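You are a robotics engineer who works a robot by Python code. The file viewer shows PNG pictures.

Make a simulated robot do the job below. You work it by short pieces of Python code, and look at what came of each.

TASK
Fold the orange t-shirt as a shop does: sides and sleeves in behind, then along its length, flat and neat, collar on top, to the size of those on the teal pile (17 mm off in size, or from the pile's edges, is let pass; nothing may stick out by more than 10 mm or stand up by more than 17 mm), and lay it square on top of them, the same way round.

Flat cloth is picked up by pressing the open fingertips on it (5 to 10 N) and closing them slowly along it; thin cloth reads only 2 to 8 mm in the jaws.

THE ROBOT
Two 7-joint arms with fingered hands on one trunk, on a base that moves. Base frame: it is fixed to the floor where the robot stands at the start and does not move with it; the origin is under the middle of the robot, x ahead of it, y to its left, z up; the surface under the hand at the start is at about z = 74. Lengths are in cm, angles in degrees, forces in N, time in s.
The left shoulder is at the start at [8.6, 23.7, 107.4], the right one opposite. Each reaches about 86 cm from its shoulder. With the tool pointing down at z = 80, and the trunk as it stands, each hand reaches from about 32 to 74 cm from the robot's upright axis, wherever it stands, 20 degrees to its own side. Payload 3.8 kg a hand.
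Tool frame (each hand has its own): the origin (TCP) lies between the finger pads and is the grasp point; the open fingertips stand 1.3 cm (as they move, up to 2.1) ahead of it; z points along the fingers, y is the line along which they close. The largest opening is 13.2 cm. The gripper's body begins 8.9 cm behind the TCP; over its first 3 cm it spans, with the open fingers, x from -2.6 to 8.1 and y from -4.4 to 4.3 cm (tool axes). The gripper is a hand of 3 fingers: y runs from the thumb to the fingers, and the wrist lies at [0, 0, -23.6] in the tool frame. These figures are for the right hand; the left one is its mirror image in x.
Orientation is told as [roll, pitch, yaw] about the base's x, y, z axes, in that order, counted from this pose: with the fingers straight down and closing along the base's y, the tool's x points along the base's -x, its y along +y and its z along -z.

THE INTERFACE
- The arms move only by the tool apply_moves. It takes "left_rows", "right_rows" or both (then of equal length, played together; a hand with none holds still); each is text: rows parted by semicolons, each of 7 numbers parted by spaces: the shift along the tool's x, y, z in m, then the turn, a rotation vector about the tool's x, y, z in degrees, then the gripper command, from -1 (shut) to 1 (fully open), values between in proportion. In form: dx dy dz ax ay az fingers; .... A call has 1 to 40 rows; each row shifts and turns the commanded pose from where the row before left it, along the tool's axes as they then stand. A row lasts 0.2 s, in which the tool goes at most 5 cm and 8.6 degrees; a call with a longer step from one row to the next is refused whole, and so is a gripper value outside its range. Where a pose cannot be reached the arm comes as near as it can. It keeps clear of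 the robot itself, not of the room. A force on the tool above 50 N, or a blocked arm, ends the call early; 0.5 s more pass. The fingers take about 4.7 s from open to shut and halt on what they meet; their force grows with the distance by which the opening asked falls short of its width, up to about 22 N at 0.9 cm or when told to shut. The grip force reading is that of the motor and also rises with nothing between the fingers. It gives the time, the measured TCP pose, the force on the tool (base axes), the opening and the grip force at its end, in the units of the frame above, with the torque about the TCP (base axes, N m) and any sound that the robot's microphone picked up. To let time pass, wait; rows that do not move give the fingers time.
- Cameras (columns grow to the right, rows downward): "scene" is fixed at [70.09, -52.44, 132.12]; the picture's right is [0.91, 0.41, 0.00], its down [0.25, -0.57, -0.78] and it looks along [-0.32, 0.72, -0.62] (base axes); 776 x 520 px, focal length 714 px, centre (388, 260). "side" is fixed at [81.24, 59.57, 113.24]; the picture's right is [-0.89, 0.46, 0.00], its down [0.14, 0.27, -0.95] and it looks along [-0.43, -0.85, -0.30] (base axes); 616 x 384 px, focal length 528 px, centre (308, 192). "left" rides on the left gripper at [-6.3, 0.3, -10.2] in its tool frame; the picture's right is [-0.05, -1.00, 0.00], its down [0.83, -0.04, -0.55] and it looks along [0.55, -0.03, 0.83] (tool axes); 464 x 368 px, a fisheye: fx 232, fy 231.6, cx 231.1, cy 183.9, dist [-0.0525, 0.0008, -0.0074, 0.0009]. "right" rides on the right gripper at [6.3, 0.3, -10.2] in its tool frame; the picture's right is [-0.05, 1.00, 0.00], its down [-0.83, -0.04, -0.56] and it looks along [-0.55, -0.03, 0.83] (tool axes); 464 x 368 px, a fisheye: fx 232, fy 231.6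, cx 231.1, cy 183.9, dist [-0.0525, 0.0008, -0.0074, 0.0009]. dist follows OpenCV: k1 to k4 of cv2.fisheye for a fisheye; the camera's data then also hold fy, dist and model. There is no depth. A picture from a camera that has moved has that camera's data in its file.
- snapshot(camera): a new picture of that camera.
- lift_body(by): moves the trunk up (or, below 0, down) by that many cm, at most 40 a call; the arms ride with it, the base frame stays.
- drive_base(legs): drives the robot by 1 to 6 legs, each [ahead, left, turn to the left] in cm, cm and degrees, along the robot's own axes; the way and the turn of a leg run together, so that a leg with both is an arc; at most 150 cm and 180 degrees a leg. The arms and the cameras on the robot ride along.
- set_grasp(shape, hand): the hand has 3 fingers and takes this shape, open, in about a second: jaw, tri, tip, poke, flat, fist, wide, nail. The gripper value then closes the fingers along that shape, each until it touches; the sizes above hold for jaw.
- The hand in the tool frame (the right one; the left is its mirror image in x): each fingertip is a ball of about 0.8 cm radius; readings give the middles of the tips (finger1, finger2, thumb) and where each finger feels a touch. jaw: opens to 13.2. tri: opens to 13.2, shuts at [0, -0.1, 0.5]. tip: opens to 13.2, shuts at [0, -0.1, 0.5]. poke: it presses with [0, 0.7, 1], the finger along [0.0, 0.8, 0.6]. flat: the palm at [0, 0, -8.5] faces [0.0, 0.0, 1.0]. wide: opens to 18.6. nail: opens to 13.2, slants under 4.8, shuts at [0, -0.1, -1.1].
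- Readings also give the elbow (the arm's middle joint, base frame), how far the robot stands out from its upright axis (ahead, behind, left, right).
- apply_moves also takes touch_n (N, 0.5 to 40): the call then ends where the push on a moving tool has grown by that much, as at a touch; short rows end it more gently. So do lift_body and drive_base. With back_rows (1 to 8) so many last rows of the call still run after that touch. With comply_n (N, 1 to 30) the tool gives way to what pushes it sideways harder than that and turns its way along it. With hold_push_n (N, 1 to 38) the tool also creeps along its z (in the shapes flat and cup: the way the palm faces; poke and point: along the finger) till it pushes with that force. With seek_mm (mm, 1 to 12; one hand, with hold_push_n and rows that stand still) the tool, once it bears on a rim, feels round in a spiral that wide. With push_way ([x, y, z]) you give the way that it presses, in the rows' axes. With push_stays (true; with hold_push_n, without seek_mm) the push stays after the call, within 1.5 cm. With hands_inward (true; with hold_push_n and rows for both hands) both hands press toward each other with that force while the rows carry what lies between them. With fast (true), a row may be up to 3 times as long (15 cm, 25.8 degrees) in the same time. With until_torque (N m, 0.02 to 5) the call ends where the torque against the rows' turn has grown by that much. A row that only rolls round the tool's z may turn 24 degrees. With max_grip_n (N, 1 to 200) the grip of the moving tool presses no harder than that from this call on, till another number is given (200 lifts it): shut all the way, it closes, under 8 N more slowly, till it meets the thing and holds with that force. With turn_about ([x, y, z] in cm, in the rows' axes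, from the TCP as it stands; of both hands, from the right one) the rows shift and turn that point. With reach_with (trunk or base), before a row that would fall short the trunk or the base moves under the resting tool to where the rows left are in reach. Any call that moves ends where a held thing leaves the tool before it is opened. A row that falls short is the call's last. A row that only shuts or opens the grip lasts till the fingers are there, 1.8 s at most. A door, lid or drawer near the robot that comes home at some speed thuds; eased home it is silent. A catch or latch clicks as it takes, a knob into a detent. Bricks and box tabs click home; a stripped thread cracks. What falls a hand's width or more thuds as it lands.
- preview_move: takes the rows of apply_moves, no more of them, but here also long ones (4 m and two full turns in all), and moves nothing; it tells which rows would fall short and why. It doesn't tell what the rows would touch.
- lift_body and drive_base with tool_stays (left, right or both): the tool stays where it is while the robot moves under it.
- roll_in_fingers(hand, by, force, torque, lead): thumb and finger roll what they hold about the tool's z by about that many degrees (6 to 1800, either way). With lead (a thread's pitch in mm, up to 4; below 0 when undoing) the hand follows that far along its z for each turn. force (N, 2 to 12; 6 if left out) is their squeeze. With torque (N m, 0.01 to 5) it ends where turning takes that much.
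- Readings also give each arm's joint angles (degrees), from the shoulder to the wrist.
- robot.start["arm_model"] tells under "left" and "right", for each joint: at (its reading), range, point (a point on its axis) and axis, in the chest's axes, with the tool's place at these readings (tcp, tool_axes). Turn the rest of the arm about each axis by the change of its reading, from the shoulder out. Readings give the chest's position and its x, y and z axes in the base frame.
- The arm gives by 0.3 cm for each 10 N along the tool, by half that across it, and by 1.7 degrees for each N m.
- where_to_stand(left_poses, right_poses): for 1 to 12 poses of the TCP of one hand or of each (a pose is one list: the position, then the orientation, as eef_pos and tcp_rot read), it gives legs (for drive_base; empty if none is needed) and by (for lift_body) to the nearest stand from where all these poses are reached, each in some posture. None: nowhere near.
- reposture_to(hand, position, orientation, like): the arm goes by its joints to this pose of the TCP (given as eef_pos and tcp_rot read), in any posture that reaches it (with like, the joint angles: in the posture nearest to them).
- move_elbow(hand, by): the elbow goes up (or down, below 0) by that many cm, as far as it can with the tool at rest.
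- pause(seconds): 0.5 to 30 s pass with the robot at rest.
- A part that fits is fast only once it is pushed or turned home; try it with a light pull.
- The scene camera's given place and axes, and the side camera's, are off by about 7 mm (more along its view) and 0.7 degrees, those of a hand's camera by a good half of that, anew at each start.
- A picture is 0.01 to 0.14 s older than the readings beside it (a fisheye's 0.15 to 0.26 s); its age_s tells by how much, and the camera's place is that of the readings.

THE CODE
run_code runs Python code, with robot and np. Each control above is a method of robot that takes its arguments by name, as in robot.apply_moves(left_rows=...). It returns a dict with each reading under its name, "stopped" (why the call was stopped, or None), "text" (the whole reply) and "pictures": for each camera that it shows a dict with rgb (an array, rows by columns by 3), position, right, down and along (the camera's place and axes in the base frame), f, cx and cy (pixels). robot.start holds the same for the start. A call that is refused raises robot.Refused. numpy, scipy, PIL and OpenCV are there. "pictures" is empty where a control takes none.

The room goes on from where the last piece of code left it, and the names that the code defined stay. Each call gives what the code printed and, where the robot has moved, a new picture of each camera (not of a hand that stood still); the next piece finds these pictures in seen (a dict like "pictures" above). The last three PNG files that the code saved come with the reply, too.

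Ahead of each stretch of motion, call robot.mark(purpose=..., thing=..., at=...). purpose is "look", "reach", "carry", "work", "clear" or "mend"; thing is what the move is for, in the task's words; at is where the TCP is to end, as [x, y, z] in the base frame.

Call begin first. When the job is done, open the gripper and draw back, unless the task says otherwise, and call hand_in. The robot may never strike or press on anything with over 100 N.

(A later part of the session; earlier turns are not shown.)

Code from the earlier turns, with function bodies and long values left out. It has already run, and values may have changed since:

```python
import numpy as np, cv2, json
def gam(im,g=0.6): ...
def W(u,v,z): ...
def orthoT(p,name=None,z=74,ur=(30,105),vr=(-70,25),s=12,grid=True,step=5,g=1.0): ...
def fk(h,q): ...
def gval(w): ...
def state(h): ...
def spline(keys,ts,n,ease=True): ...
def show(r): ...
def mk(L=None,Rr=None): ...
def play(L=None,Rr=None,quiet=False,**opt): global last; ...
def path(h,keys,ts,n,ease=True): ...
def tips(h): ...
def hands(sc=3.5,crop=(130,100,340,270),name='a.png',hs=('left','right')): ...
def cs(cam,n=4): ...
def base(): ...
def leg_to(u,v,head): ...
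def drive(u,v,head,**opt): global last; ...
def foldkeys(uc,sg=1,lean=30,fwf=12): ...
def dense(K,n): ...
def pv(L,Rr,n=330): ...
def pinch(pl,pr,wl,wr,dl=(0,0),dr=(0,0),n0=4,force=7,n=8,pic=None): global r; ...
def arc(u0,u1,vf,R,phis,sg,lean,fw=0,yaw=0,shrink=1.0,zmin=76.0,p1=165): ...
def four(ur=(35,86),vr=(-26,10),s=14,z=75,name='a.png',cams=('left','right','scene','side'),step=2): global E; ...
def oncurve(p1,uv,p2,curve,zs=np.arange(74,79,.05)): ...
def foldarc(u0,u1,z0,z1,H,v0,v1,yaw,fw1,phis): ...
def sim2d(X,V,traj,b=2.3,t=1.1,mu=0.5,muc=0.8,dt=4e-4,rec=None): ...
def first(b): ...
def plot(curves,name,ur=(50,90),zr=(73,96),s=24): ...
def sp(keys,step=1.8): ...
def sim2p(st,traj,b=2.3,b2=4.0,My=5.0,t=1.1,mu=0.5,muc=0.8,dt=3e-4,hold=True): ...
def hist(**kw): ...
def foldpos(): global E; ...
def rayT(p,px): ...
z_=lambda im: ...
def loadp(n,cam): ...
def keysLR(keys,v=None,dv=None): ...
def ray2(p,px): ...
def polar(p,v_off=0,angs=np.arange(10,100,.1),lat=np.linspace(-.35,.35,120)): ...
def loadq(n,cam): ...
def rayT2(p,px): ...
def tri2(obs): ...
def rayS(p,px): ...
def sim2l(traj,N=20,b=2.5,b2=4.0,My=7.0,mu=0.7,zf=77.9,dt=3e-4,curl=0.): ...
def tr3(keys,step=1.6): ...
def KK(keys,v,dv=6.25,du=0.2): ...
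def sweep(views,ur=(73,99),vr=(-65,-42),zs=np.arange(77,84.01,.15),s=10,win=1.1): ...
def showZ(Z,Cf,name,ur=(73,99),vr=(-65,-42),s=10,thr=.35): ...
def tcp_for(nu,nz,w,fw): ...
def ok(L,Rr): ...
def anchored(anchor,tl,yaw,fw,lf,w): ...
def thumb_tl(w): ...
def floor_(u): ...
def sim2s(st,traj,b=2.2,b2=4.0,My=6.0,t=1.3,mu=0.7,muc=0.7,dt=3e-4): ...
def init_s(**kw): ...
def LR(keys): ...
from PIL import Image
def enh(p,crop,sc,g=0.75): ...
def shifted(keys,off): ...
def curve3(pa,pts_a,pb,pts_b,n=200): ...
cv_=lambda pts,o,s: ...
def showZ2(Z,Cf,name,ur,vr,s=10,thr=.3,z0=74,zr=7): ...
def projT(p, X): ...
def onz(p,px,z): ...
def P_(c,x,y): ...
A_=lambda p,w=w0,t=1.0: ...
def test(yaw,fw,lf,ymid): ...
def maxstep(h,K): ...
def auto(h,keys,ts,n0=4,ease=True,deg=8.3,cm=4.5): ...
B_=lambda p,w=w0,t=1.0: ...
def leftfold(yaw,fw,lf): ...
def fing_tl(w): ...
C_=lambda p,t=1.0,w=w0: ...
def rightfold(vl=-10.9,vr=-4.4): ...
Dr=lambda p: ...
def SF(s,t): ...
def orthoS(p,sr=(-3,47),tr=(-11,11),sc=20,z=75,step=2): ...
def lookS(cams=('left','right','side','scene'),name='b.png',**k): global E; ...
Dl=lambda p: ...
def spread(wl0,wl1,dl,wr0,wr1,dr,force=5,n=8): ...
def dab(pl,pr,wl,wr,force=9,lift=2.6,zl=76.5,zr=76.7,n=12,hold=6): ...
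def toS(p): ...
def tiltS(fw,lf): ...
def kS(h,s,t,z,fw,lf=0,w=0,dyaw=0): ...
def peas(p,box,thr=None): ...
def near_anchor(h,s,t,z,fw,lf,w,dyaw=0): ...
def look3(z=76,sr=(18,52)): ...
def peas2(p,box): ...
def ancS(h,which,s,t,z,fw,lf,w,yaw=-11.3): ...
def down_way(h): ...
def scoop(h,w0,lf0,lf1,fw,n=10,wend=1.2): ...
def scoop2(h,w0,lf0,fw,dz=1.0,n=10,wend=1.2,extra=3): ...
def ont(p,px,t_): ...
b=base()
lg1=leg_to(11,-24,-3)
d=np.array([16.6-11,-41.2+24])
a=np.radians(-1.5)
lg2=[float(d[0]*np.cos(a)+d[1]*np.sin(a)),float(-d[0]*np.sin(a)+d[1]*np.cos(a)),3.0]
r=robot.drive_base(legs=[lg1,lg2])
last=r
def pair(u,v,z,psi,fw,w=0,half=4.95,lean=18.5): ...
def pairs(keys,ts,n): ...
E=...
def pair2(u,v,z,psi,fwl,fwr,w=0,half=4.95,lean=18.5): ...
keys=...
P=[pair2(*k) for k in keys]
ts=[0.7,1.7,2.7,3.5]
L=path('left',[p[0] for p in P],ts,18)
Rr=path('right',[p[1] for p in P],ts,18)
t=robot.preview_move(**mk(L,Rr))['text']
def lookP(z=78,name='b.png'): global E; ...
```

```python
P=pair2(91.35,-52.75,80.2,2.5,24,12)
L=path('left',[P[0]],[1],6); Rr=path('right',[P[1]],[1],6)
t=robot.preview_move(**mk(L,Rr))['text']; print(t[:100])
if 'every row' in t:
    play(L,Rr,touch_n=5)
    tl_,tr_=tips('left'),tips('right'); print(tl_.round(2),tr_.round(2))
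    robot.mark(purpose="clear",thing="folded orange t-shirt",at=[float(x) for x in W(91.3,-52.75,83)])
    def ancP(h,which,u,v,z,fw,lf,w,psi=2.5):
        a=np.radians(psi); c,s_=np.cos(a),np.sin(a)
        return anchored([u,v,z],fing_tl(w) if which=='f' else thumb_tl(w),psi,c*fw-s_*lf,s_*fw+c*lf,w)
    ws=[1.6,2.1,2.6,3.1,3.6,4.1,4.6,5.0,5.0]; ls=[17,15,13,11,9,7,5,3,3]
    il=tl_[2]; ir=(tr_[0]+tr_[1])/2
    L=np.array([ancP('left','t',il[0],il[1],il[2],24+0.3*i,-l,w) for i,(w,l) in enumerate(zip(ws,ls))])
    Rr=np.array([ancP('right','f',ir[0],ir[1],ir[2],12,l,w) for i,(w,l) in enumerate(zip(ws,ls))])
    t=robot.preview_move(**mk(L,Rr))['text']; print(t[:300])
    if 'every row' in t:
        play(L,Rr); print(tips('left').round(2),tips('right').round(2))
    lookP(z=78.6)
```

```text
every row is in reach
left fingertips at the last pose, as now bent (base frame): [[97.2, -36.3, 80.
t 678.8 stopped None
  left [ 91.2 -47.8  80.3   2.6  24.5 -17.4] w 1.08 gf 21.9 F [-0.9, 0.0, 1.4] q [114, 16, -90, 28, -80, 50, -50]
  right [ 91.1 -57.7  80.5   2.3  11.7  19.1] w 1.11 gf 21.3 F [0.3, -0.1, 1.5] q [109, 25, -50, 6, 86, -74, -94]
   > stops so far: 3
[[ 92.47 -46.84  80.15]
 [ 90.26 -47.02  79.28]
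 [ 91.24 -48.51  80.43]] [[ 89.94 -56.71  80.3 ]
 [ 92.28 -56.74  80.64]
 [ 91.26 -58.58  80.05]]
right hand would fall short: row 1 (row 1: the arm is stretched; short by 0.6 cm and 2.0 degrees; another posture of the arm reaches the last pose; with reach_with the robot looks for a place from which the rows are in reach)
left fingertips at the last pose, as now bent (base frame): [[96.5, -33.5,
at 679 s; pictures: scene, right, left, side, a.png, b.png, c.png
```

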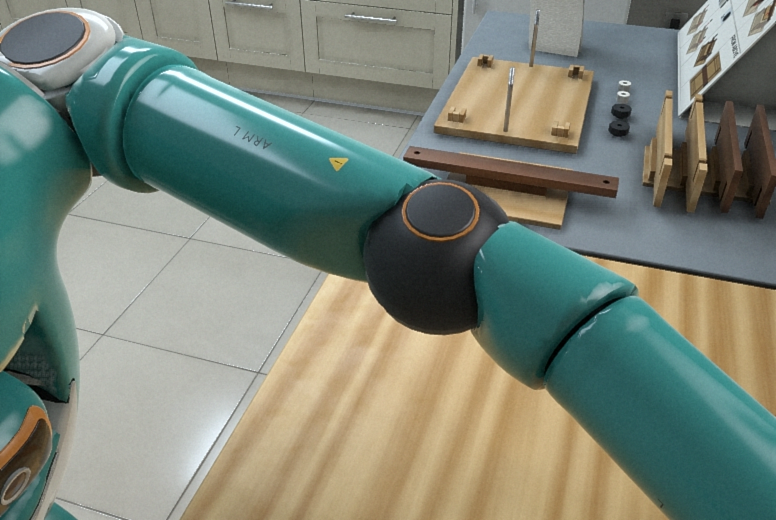

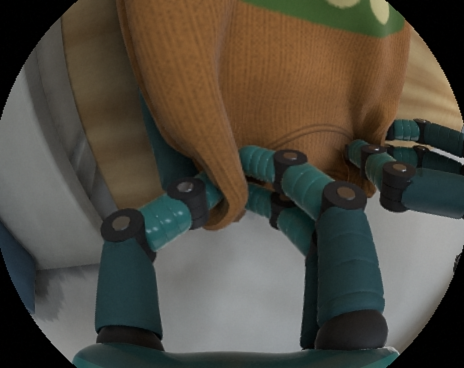

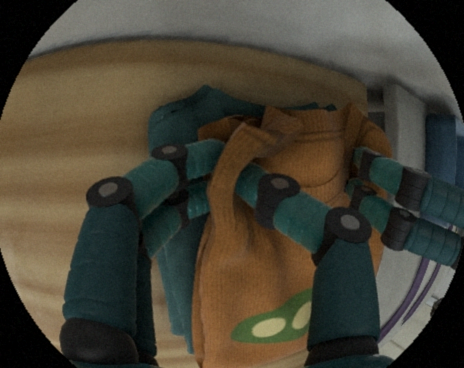

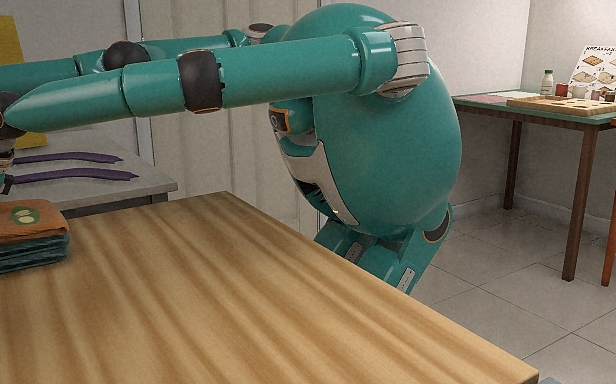

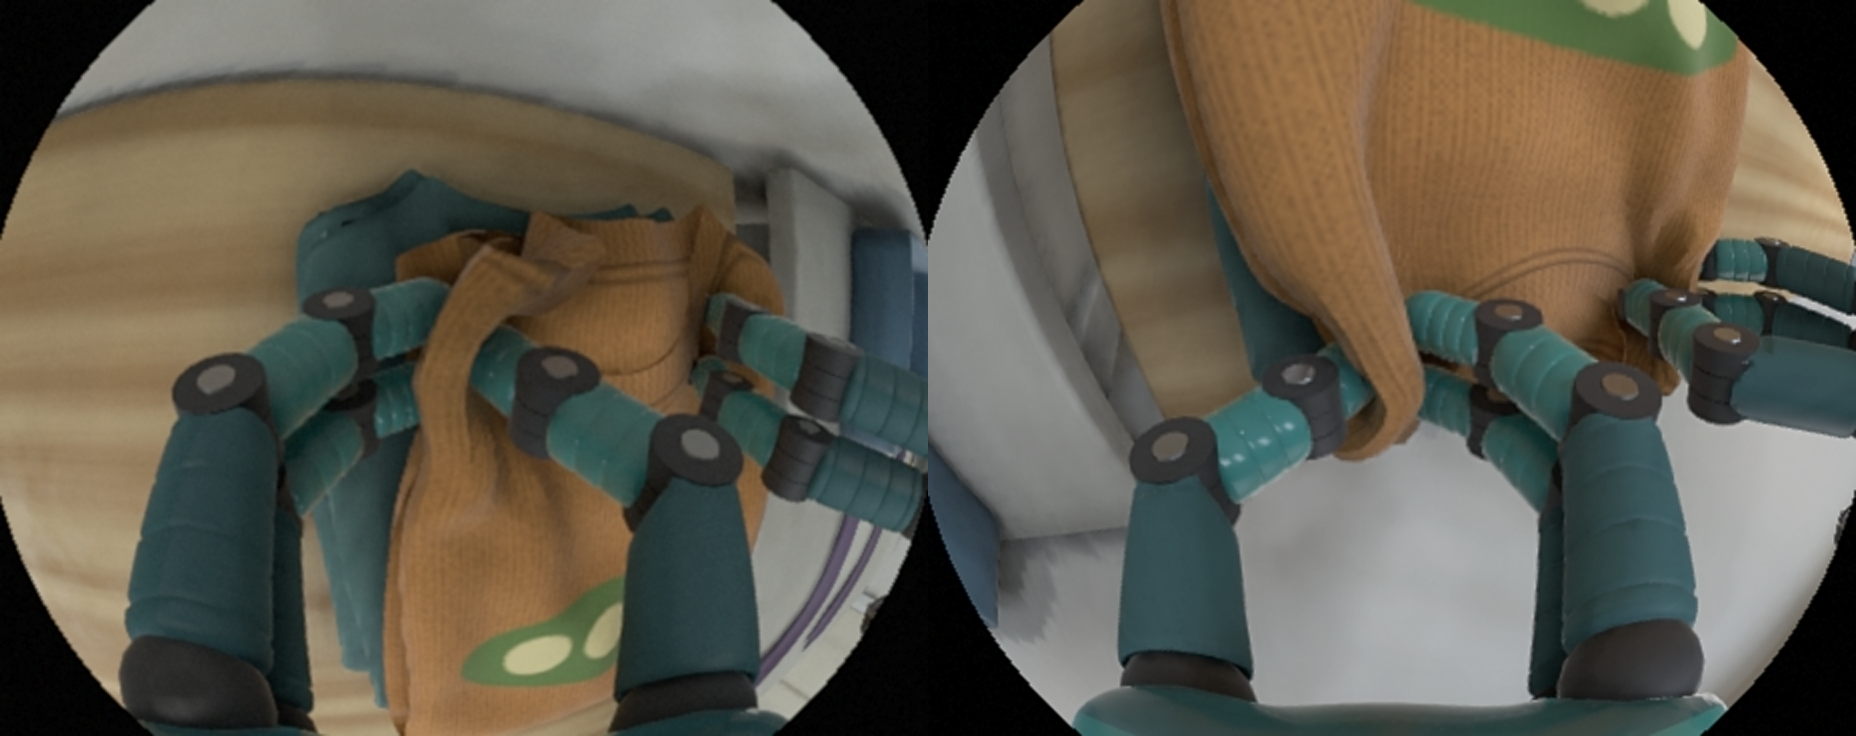

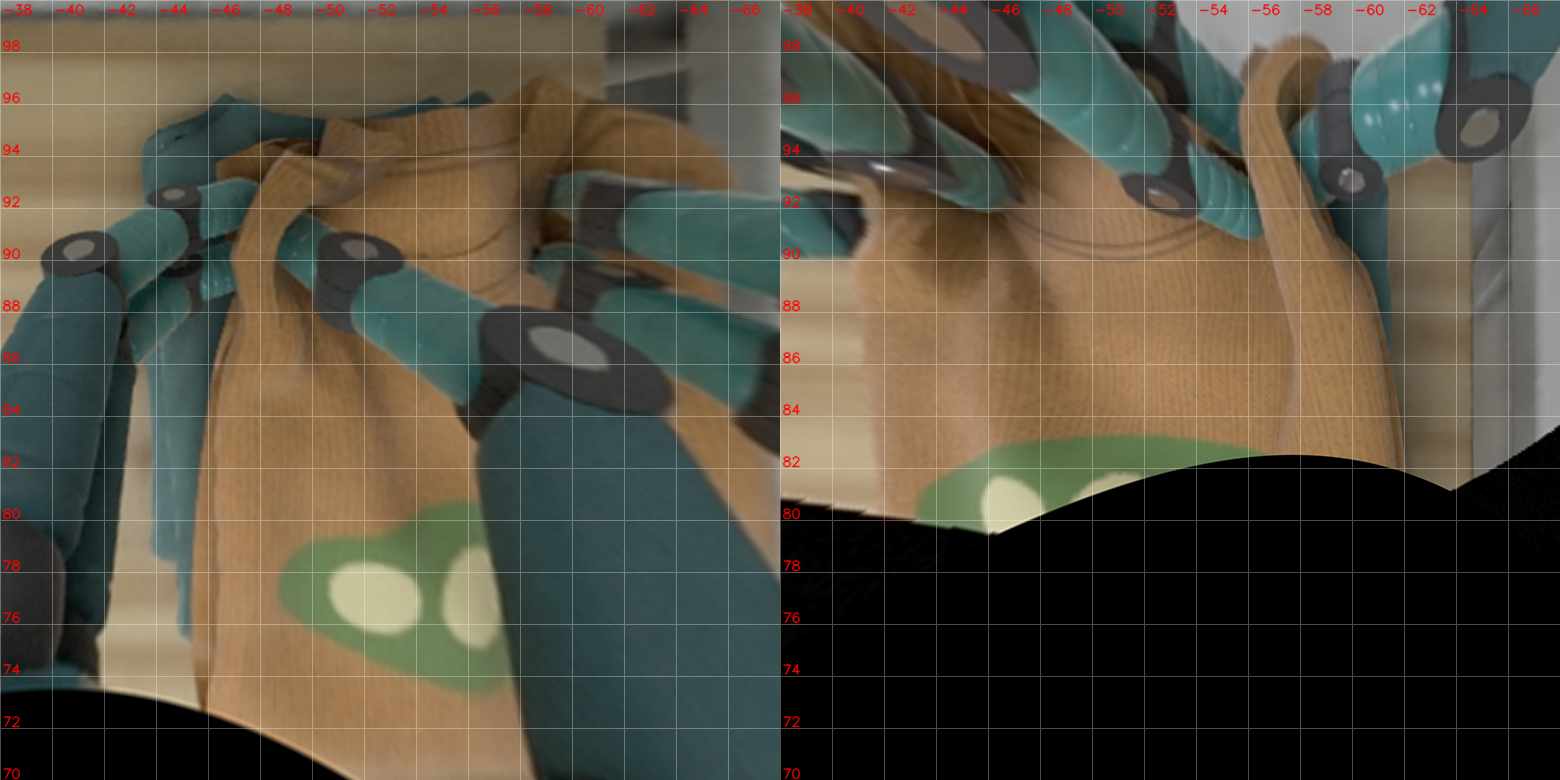

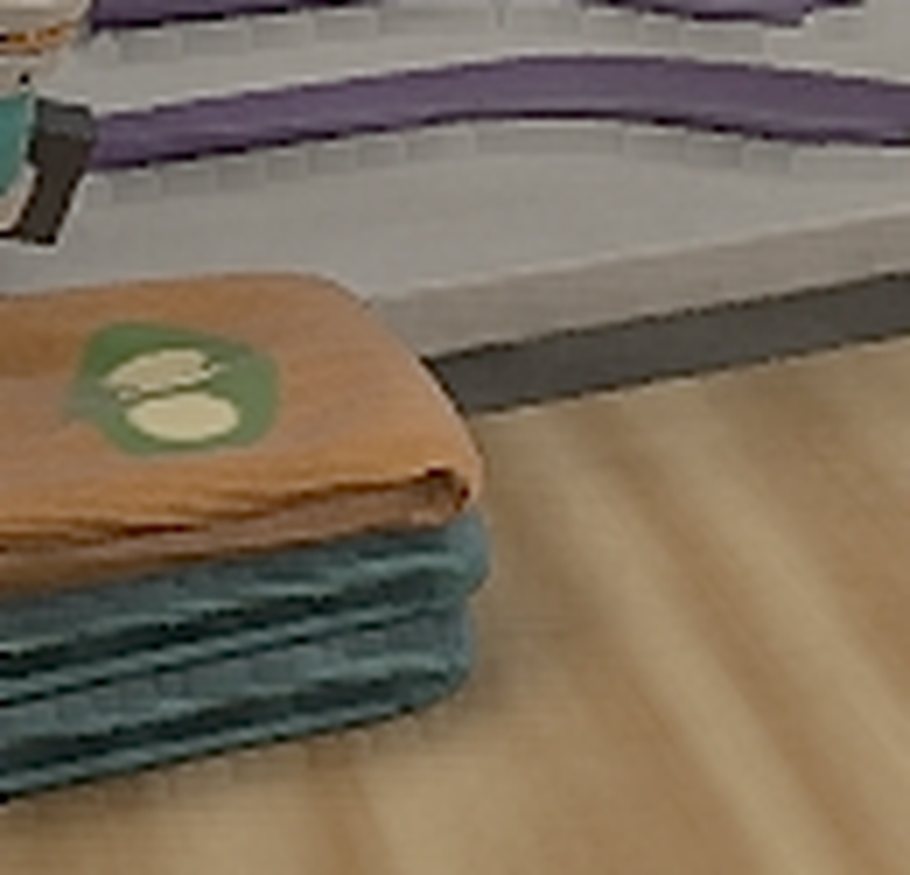

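```python
ws=[1.3,1.7,2.1,2.6,3.1,3.6,4.1,4.6,5.0,5.0]; ls=[18,17,15,13,11,9,7,5,3,3]; fr=[14,16,17,18,19,19,19,19,19,19]
L=np.array([ancP('left','t',il[0],il[1]-0.03*i,il[2]-0.03*i,24+0.3*i,-l,w) for i,(w,l) in enumerate(zip(ws,ls))])
Rr=np.array([ancP('right','f',ir[0],ir[1],ir[2]-0.01*i,f,l,w) for i,(w,l,f) in enumerate(zip(ws,ls,fr))])
t=robot.preview_move(**mk(L,Rr))['text']; print(t[:300])
if 'every row' in t:
    play(L,Rr); print(tips('left').round(2),tips('right').round(2))
    lookP(z=78.6)
```

```text
every row is in reach
left fingertips at the last pose, as now bent (base frame): [[96.6, -33.8, 80.4], [94.4, -34.2, 79.4], [95.6, -35.8, 80.2]]
right fingertips at the last pose, as now bent (base frame): [[96.2, -48.6, 80.0], [98.5, -48.3, 80.6], [97.6, -50.3, 80.4]]
t 681.4 stopped None
  left [ 91.  -45.4  80.3   2.1  26.7  -2.2] w 5.1 gf 0.0 F [-0.3, -0.1, 0.9] q [117, 10, -98, 24, -87, 57, -44]
  right [ 92.  -59.3  80.5   3.2  13.7   8.6] w 5.01 gf 0.1 F [-0.3, 0.1, 0.2] q [111, 22, -55, 3, 79, -72, -92]
   > stops so far: 3
[[ 92.19 -42.13  80.23]
 [ 90.07 -42.19  79.15]
 [ 91.21 -48.98  80.1 ]] [[ 90.76 -56.01  80.19]
 [ 93.06 -55.93  80.91]
 [ 92.31 -62.64  79.65]]
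at 681 s; pictures: scene, right, left, side, a.png, b.png, c.png
```

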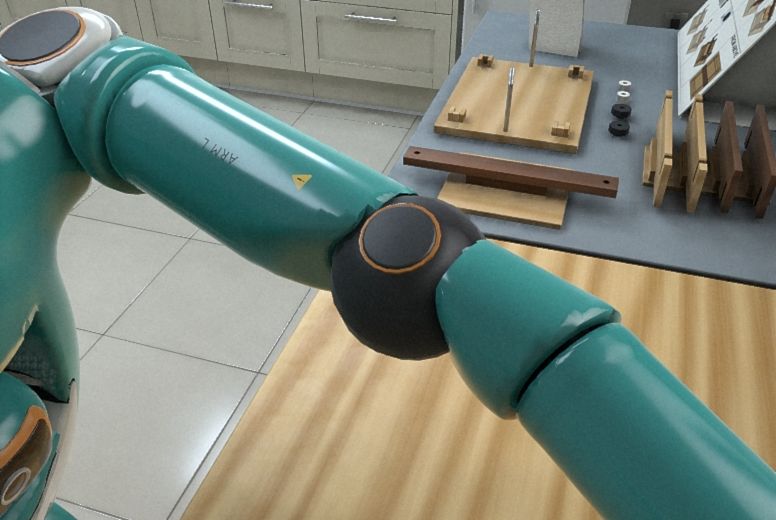

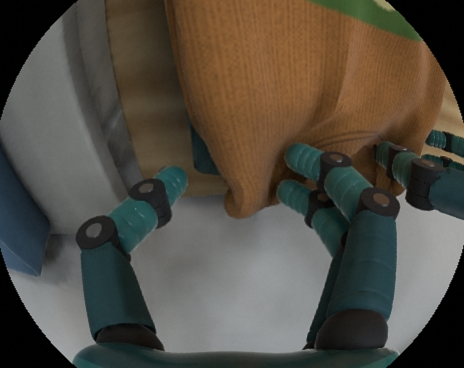

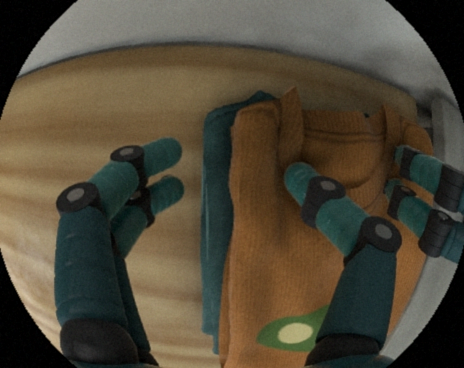

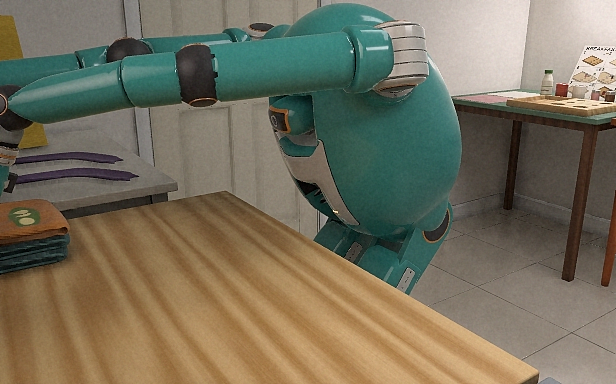

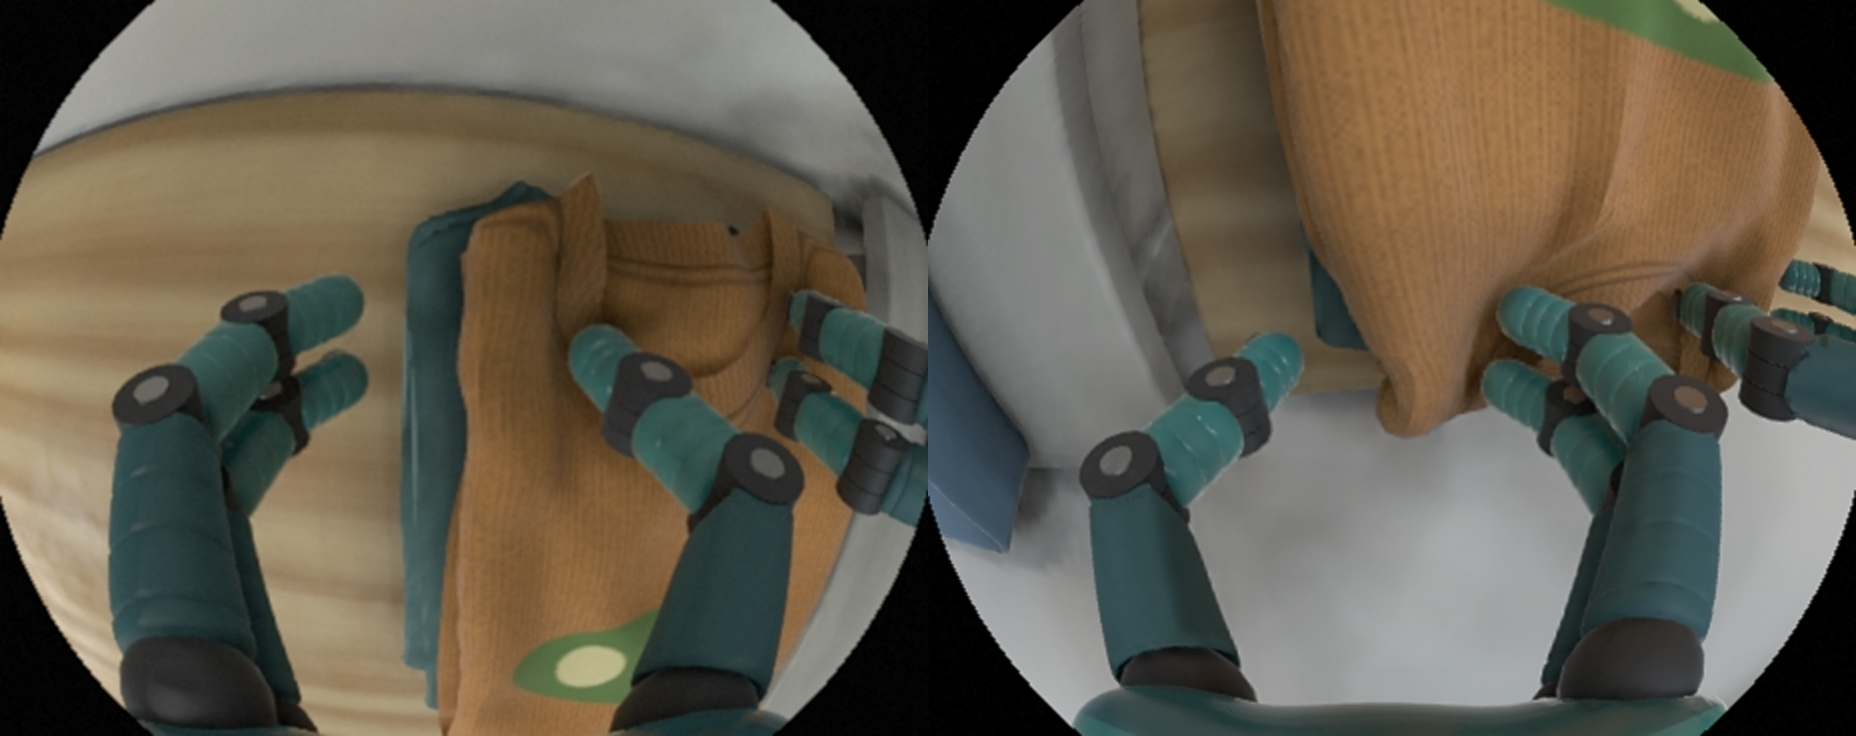

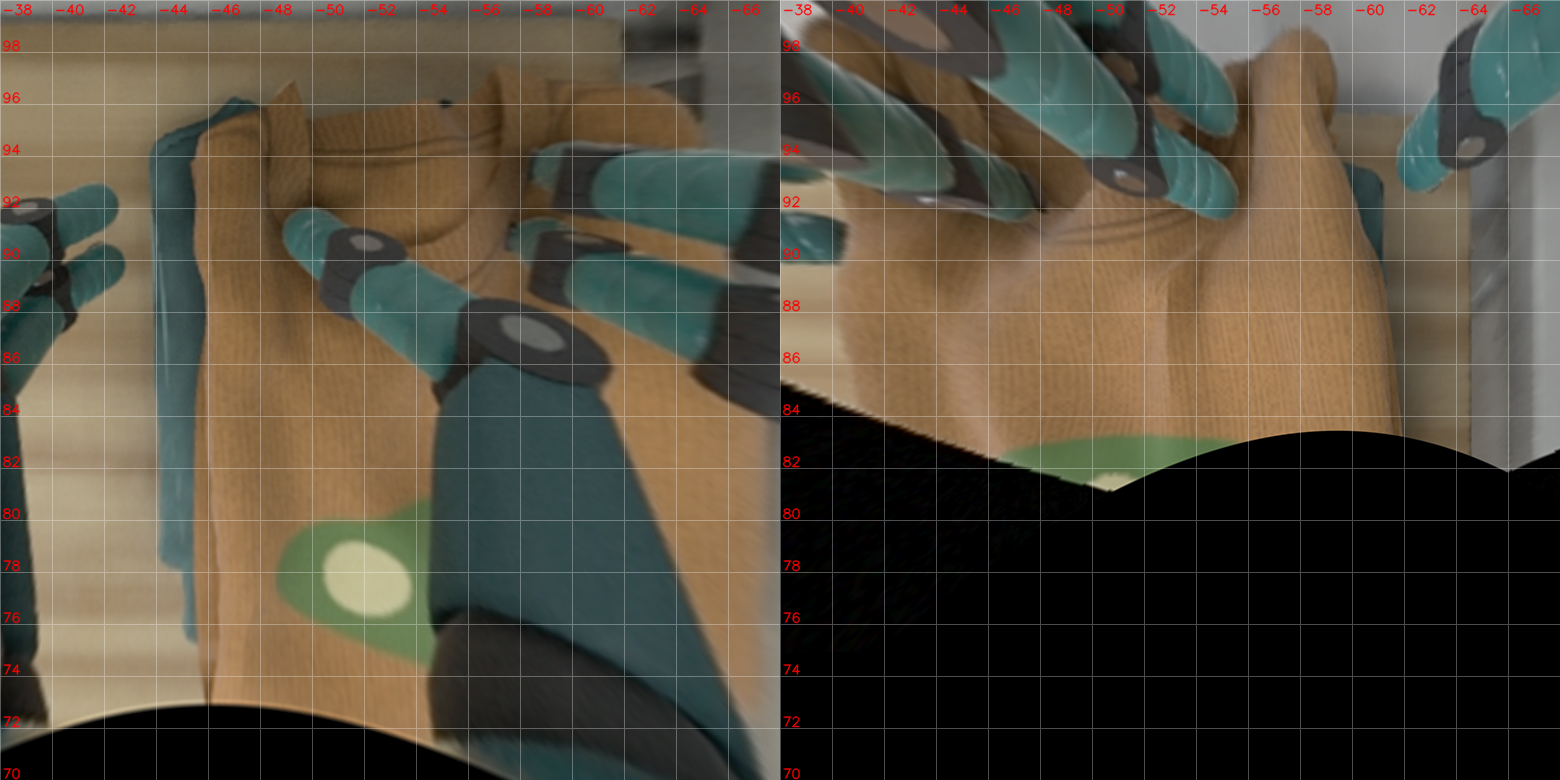

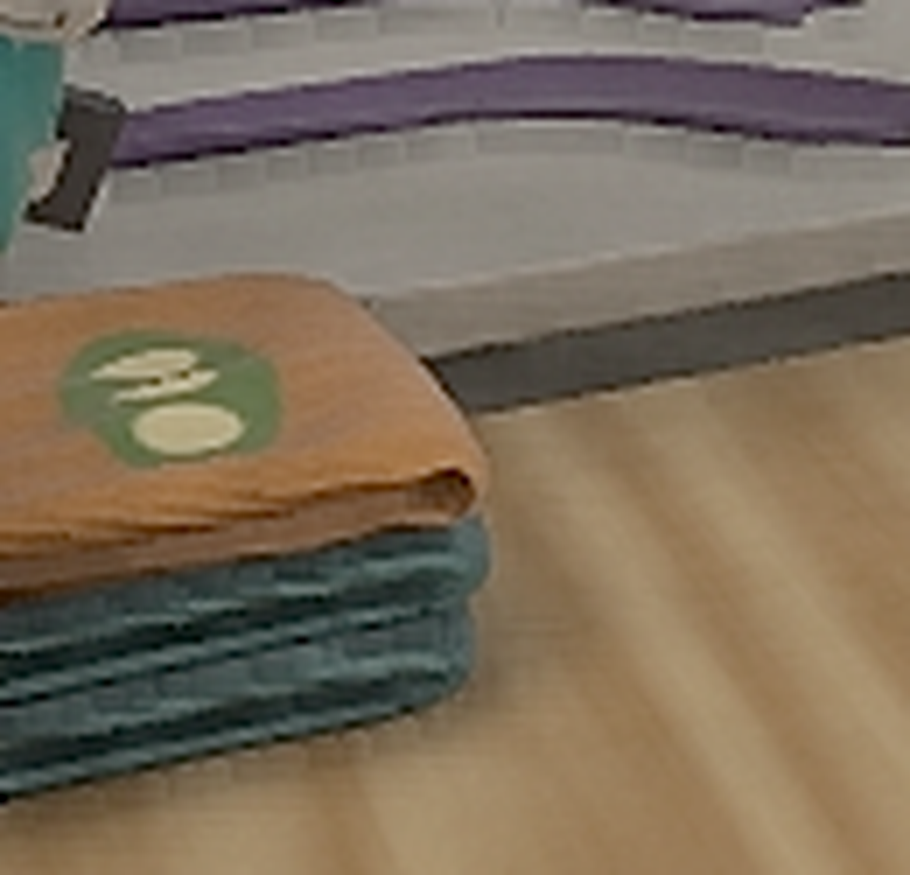

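```python
print(last['text'])
print(robot.preview_move(right_rows='0 0 0 0 0 0 %.3f'%gval(5))['text'])
print(W(*tips('right')[0]),W(*tips('right')[2]))
print(Rr[-1].round(1),state('right').round(1))
```

```text
clock: 681.4
left_eef_pos: [95.48, -35.02, 80.3]
left_tcp_rot: [-3.4, -26.6, 9.3]
left_force: [-0.3, -0.1, 0.9]
left_torque: [-0.01, 0.0, 0.0]
left_gripper_width: 5.1
left_grip_force: 0.0
left_shape: jaw
left_fingertips: [[-1.2, 3.28, 0.49], [1.18, 3.33, 0.5], [0.05, -3.52, 0.41]]
left_joint angles: [117.4, 10.5, -97.9, 24.5, -86.6, 57.1, -43.6]
left_elbow: [58.29, -22.49, 106.2]
right_eef_pos: [98.04, -48.72, 80.54]
right_tcp_rot: [8.0, -14.1, 8.6]
right_force: [-0.3, 0.1, 0.2]
right_torque: [0.05, -0.04, -0.02]
right_gripper_width: 5.01
right_grip_force: 0.1
right_shape: jaw
right_fingertips: [[1.16, 3.34, 0.54], [-1.25, 3.35, 0.4], [0.04, -3.4, 0.44]]
right_joint angles: [111.0, 22.3, -55.1, 2.6, 79.0, -71.8, -91.7]
right_elbow: [63.31, -54.99, 106.3]
left joints allow a turn about the tool's z of: [130.0, -210.0]
right joints allow a turn about the tool's z of: [0.0, 0.0]
trunk travel left (down, up): [-37.7, 10.4]
robot x, y, heading: [20.57, -39.52, 5.8]
stands out: [78.0, 28.0, 31.0, 30.0]
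chest position: [24.57, -38.83, 107.59]
chest axes: [[0.8895, 0.0914, -0.4477], [-0.1023, 0.9948, 0.0], [0.4454, 0.0458, 0.8942]]
stops so far: 3
every row is in reach
right fingertips at the last pose, as now bent (base frame): [[96.2, -45.5, 80.2], [98.5, -45.3, 80.7], [98.6, -52.0, 79.6]]
[ 96.44 -45.54  80.19] [ 98.71 -51.96  79.65]
[ 91.1 -60.   80.7   2.5  18.9   3.8   5. ] [ 92.  -59.3  80.5   3.2  13.7   8.6   5. ]
at 681 s; pictures: scene, side
```

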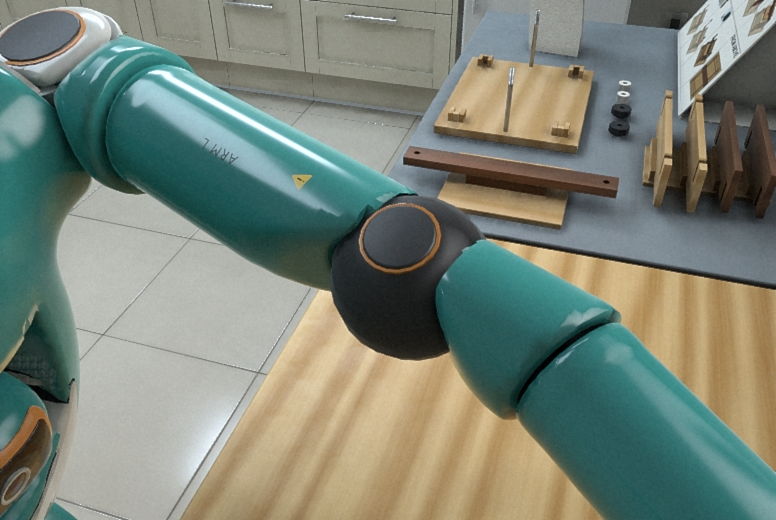

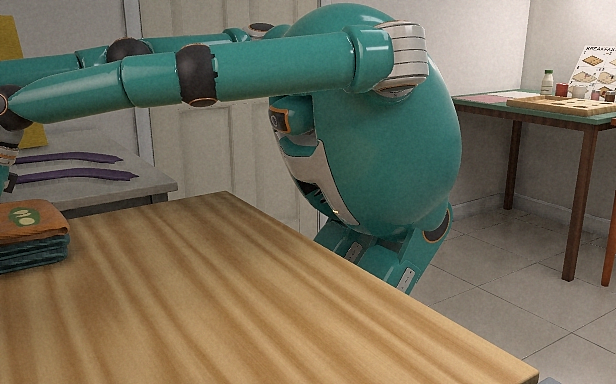

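```python
robot.mark(purpose="work",thing="folded orange t-shirt (smooth the shoulders outward)",at=[float(x) for x in W(89,-62,84)])
Rr=path('right',[ancP('right','f',91.2,-56.0,81.4,22,7,5),ancP('right','f',91.2,-59.6,81.6,25,6,5),ancP('right','f',90.2,-60.4,84.5,26,8,5)],[1,2.2,3],14)
L=path('left',[ancP('left','t',91.2,-48.8,80.8,27,-3,5),ancP('left','t',91.2,-45.8,81.0,28,-3,5),ancP('left','t',90.2,-45.0,84,28,-5,5)],[1,2.2,3],14)
t=robot.preview_move(**mk(L,Rr))['text']; print(t[:400])
if 'every row' in t:
    play(L,Rr); print(tips('left').round(2),tips('right').round(2))
    lookP(z=78.6)
```

```text
right hand would fall short: row 3, 4, 7, 9, 11, 13 (row 3: joint 4 at its end (1 is at the shoulder); short by 0.4 cm and 2.0 degrees; another posture of the arm reaches the last pose; with reach_with the robot looks for a place from which the rows are in reach)
left fingertips at the last pose, as now bent (base frame): [[94.8, -27.9, 83.9], [92.7, -28.3, 82.8], [94.7, -34.9, 84.0]]
right finger
at 681 s; pictures: scene, side
```

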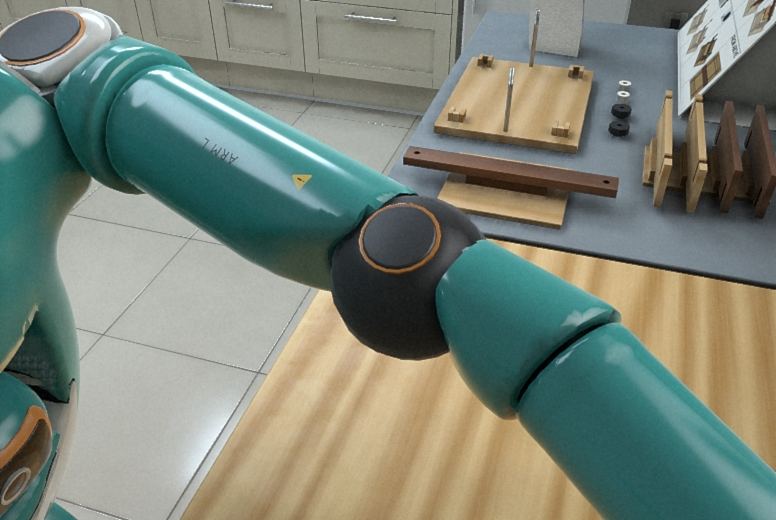

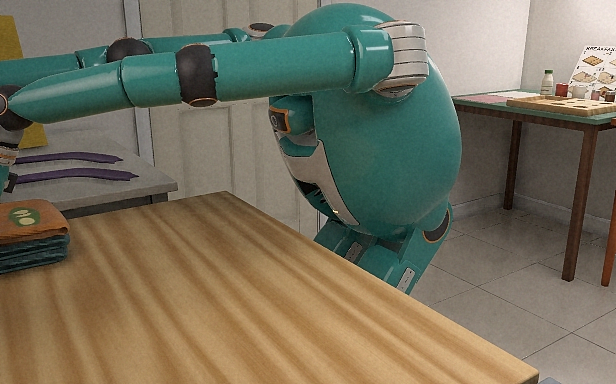

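```python
s0=state('right'); q=np.array(last['right_joint angles'])
for q4 in (2,4,6,8,10,12,15,20):
    qq=q.copy(); qq[3]=q4; p,R,pts=fk('right',qq); print(q4,round(np.linalg.norm(pts[5]-pts[1]),2),end='; ')
print()
for du in (0.2,0.4,0.7,1.0,1.5):
    k1=s0.copy(); k1[0]+=du; k1[2]+=1.2
    K1=path('right',[k1],[1],3)
    K2=spline([k1,ancP('right','f',91.2,-56.0,81.6,22,7,5),ancP('right','f',91.2,-59.6,81.6,25,6,5),ancP('right','f',90.2,-60.4,84.5,26,8,5)],[0,1,2.2,3],12,True)
    K=np.vstack([K1,[k1],K2])
    print(du,robot.preview_move(**mk(None,K))['text'][:220].replace('\n',' '))
```

```text
2 62.1; 4 62.17; 6 62.23; 8 62.26; 10 62.28; 12 62.28; 15 62.24; 20 62.09; 
0.2 right hand would fall short: row 6, 7, 11, 13, 14 (row 6: joint 4 at its end (1 is at the shoulder); short by 0.3 cm and 2.0 degrees; another posture of the arm reaches the last pose; with reach_with the robot looks for 
0.4 right hand would fall short: row 6, 7, 8, 11, 13, 14 (row 6: joint 4 at its end (1 is at the shoulder); short by 0.6 cm and 2.0 degrees; another posture of the arm reaches the last pose; with reach_with the robot looks f
0.7 every row is in reach right fingertips at the last pose, as now bent (base frame): [[95.1, -50.0, 83.9], [97.2, -49.8, 85.0], [97.4, -56.5, 83.6]]
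1.0 right hand would fall short: row 2 (row 2: the arm is stretched; short by 0.3 cm and 0.0 degrees; another posture of the arm reaches the last pose; with reach_with the robot looks for a place from which the rows are in r
1.5 right hand would fall short: row 2, 3 (row 2: the arm is stretched; short by 0.7 cm and 0.0 degrees; another posture of the arm reaches the last pose; with reach_with the robot looks for a place from which the rows are i
at 681 s; pictures: scene, side
```

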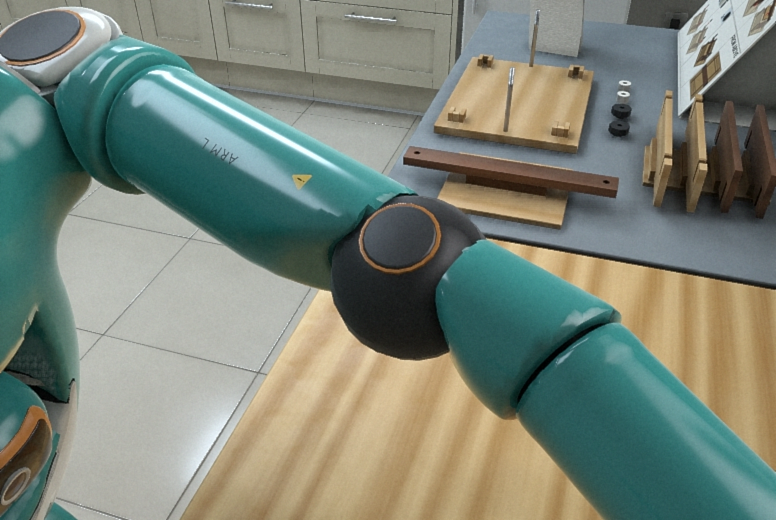

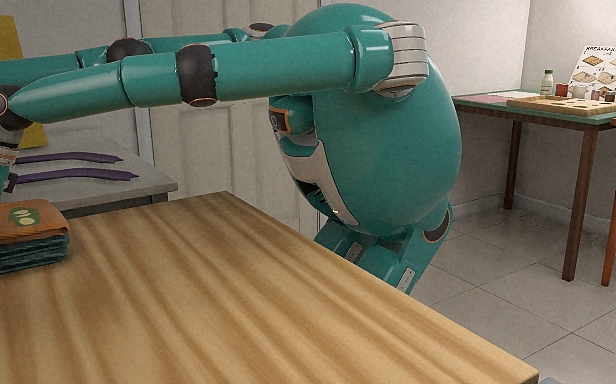

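```python
k1=s0.copy(); k1[0]+=0.8; k1[2]+=1.2
K1=path('right',[k1],[1],3)
K2=spline([k1,ancP('right','f',91.4,-56.0,81.6,22,7,5)],[0,1],5,True)
K=np.vstack([K1,[k1],K2]); print(robot.preview_move(**mk(None,K))['text'][:200])
play(None,K)
if last['right_joint angles'][3]>20:
    Rr=path('right',[ancP('right','f',91.4,-59.6,81.4,24,6,5),ancP('right','f',90.2,-60.4,84.5,26,8,5)],[1.2,2],11)
    L=path('left',[ancP('left','t',91.2,-48.6,80.8,27,-3,5),ancP('left','t',91.2,-45.8,81.0,28,-3,5),ancP('left','t',90.2,-45.0,84,28,-5,5)],[0.4,1.2,2],11)
    t=robot.preview_move(**mk(L,Rr))['text']; print(t[:300])
    if 'every row' in t:
        play(L,Rr); print(tips('left').round(2),tips('right').round(2))
lookP(z=78.6)
```

```text
every row is in reach
right fingertips at the last pose, as now bent (base frame): [[95.8, -45.5, 81.1], [98.0, -45.3, 82.0], [98.0, -52.0, 80.8]]
t 683.7 stopped None
  left [ 91.  -45.4  80.3   2.2  26.7  -2.1] w 4.92 gf 0.1 F [-0.1, -0.2, 0.8] q [117, 10, -98, 24, -87, 57, -44]
  right [ 90.9 -59.2  81.4   2.4  22.1   8. ] w 4.92 gf 0.0 F [0.0, -0.2, -0.3] q [100, 44, -63, 54, 76, -67, -61]
   > stops so far: 3
every row is in reach
left fingertips at the last pose, as now bent (base frame): [[94.8, -27.9, 83.9], [92.7, -28.3, 82.8], [94.6, -34.7, 83.9]]
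right fingertips at the last pose, as now bent (base frame): [[95.4, -50.1, 84.0], [97.5, -49.9, 85.0], [97.6, -56.6, 83.7]]
t 686.4 stopped None
  left [ 90.  -41.6  84.1   2.6  28.4  -3.4] w 4.89 gf 0.0 F [0.1, -0.2, 0.0] q [123, 27, -103, 52, -89, 54, -30]
  right [ 90.3 -63.7  84.5   2.4  25.4   8.7] w 4.95 gf 0.1 F [-0.1, 0.0, -0.2] q [98, 53, -60, 64, 76, -66, -61]
   > stops so far: 3
[[ 91.18 -38.31  83.94]
 [ 89.1  -38.4   82.8 ]
 [ 90.2  -45.09  83.94]] [[ 89.27 -60.41  83.93]
 [ 91.39 -60.34  85.1 ]
 [ 90.72 -67.03  83.63]]
at 686 s; pictures: scene, right, left, side, a.png, b.png, c.png
```

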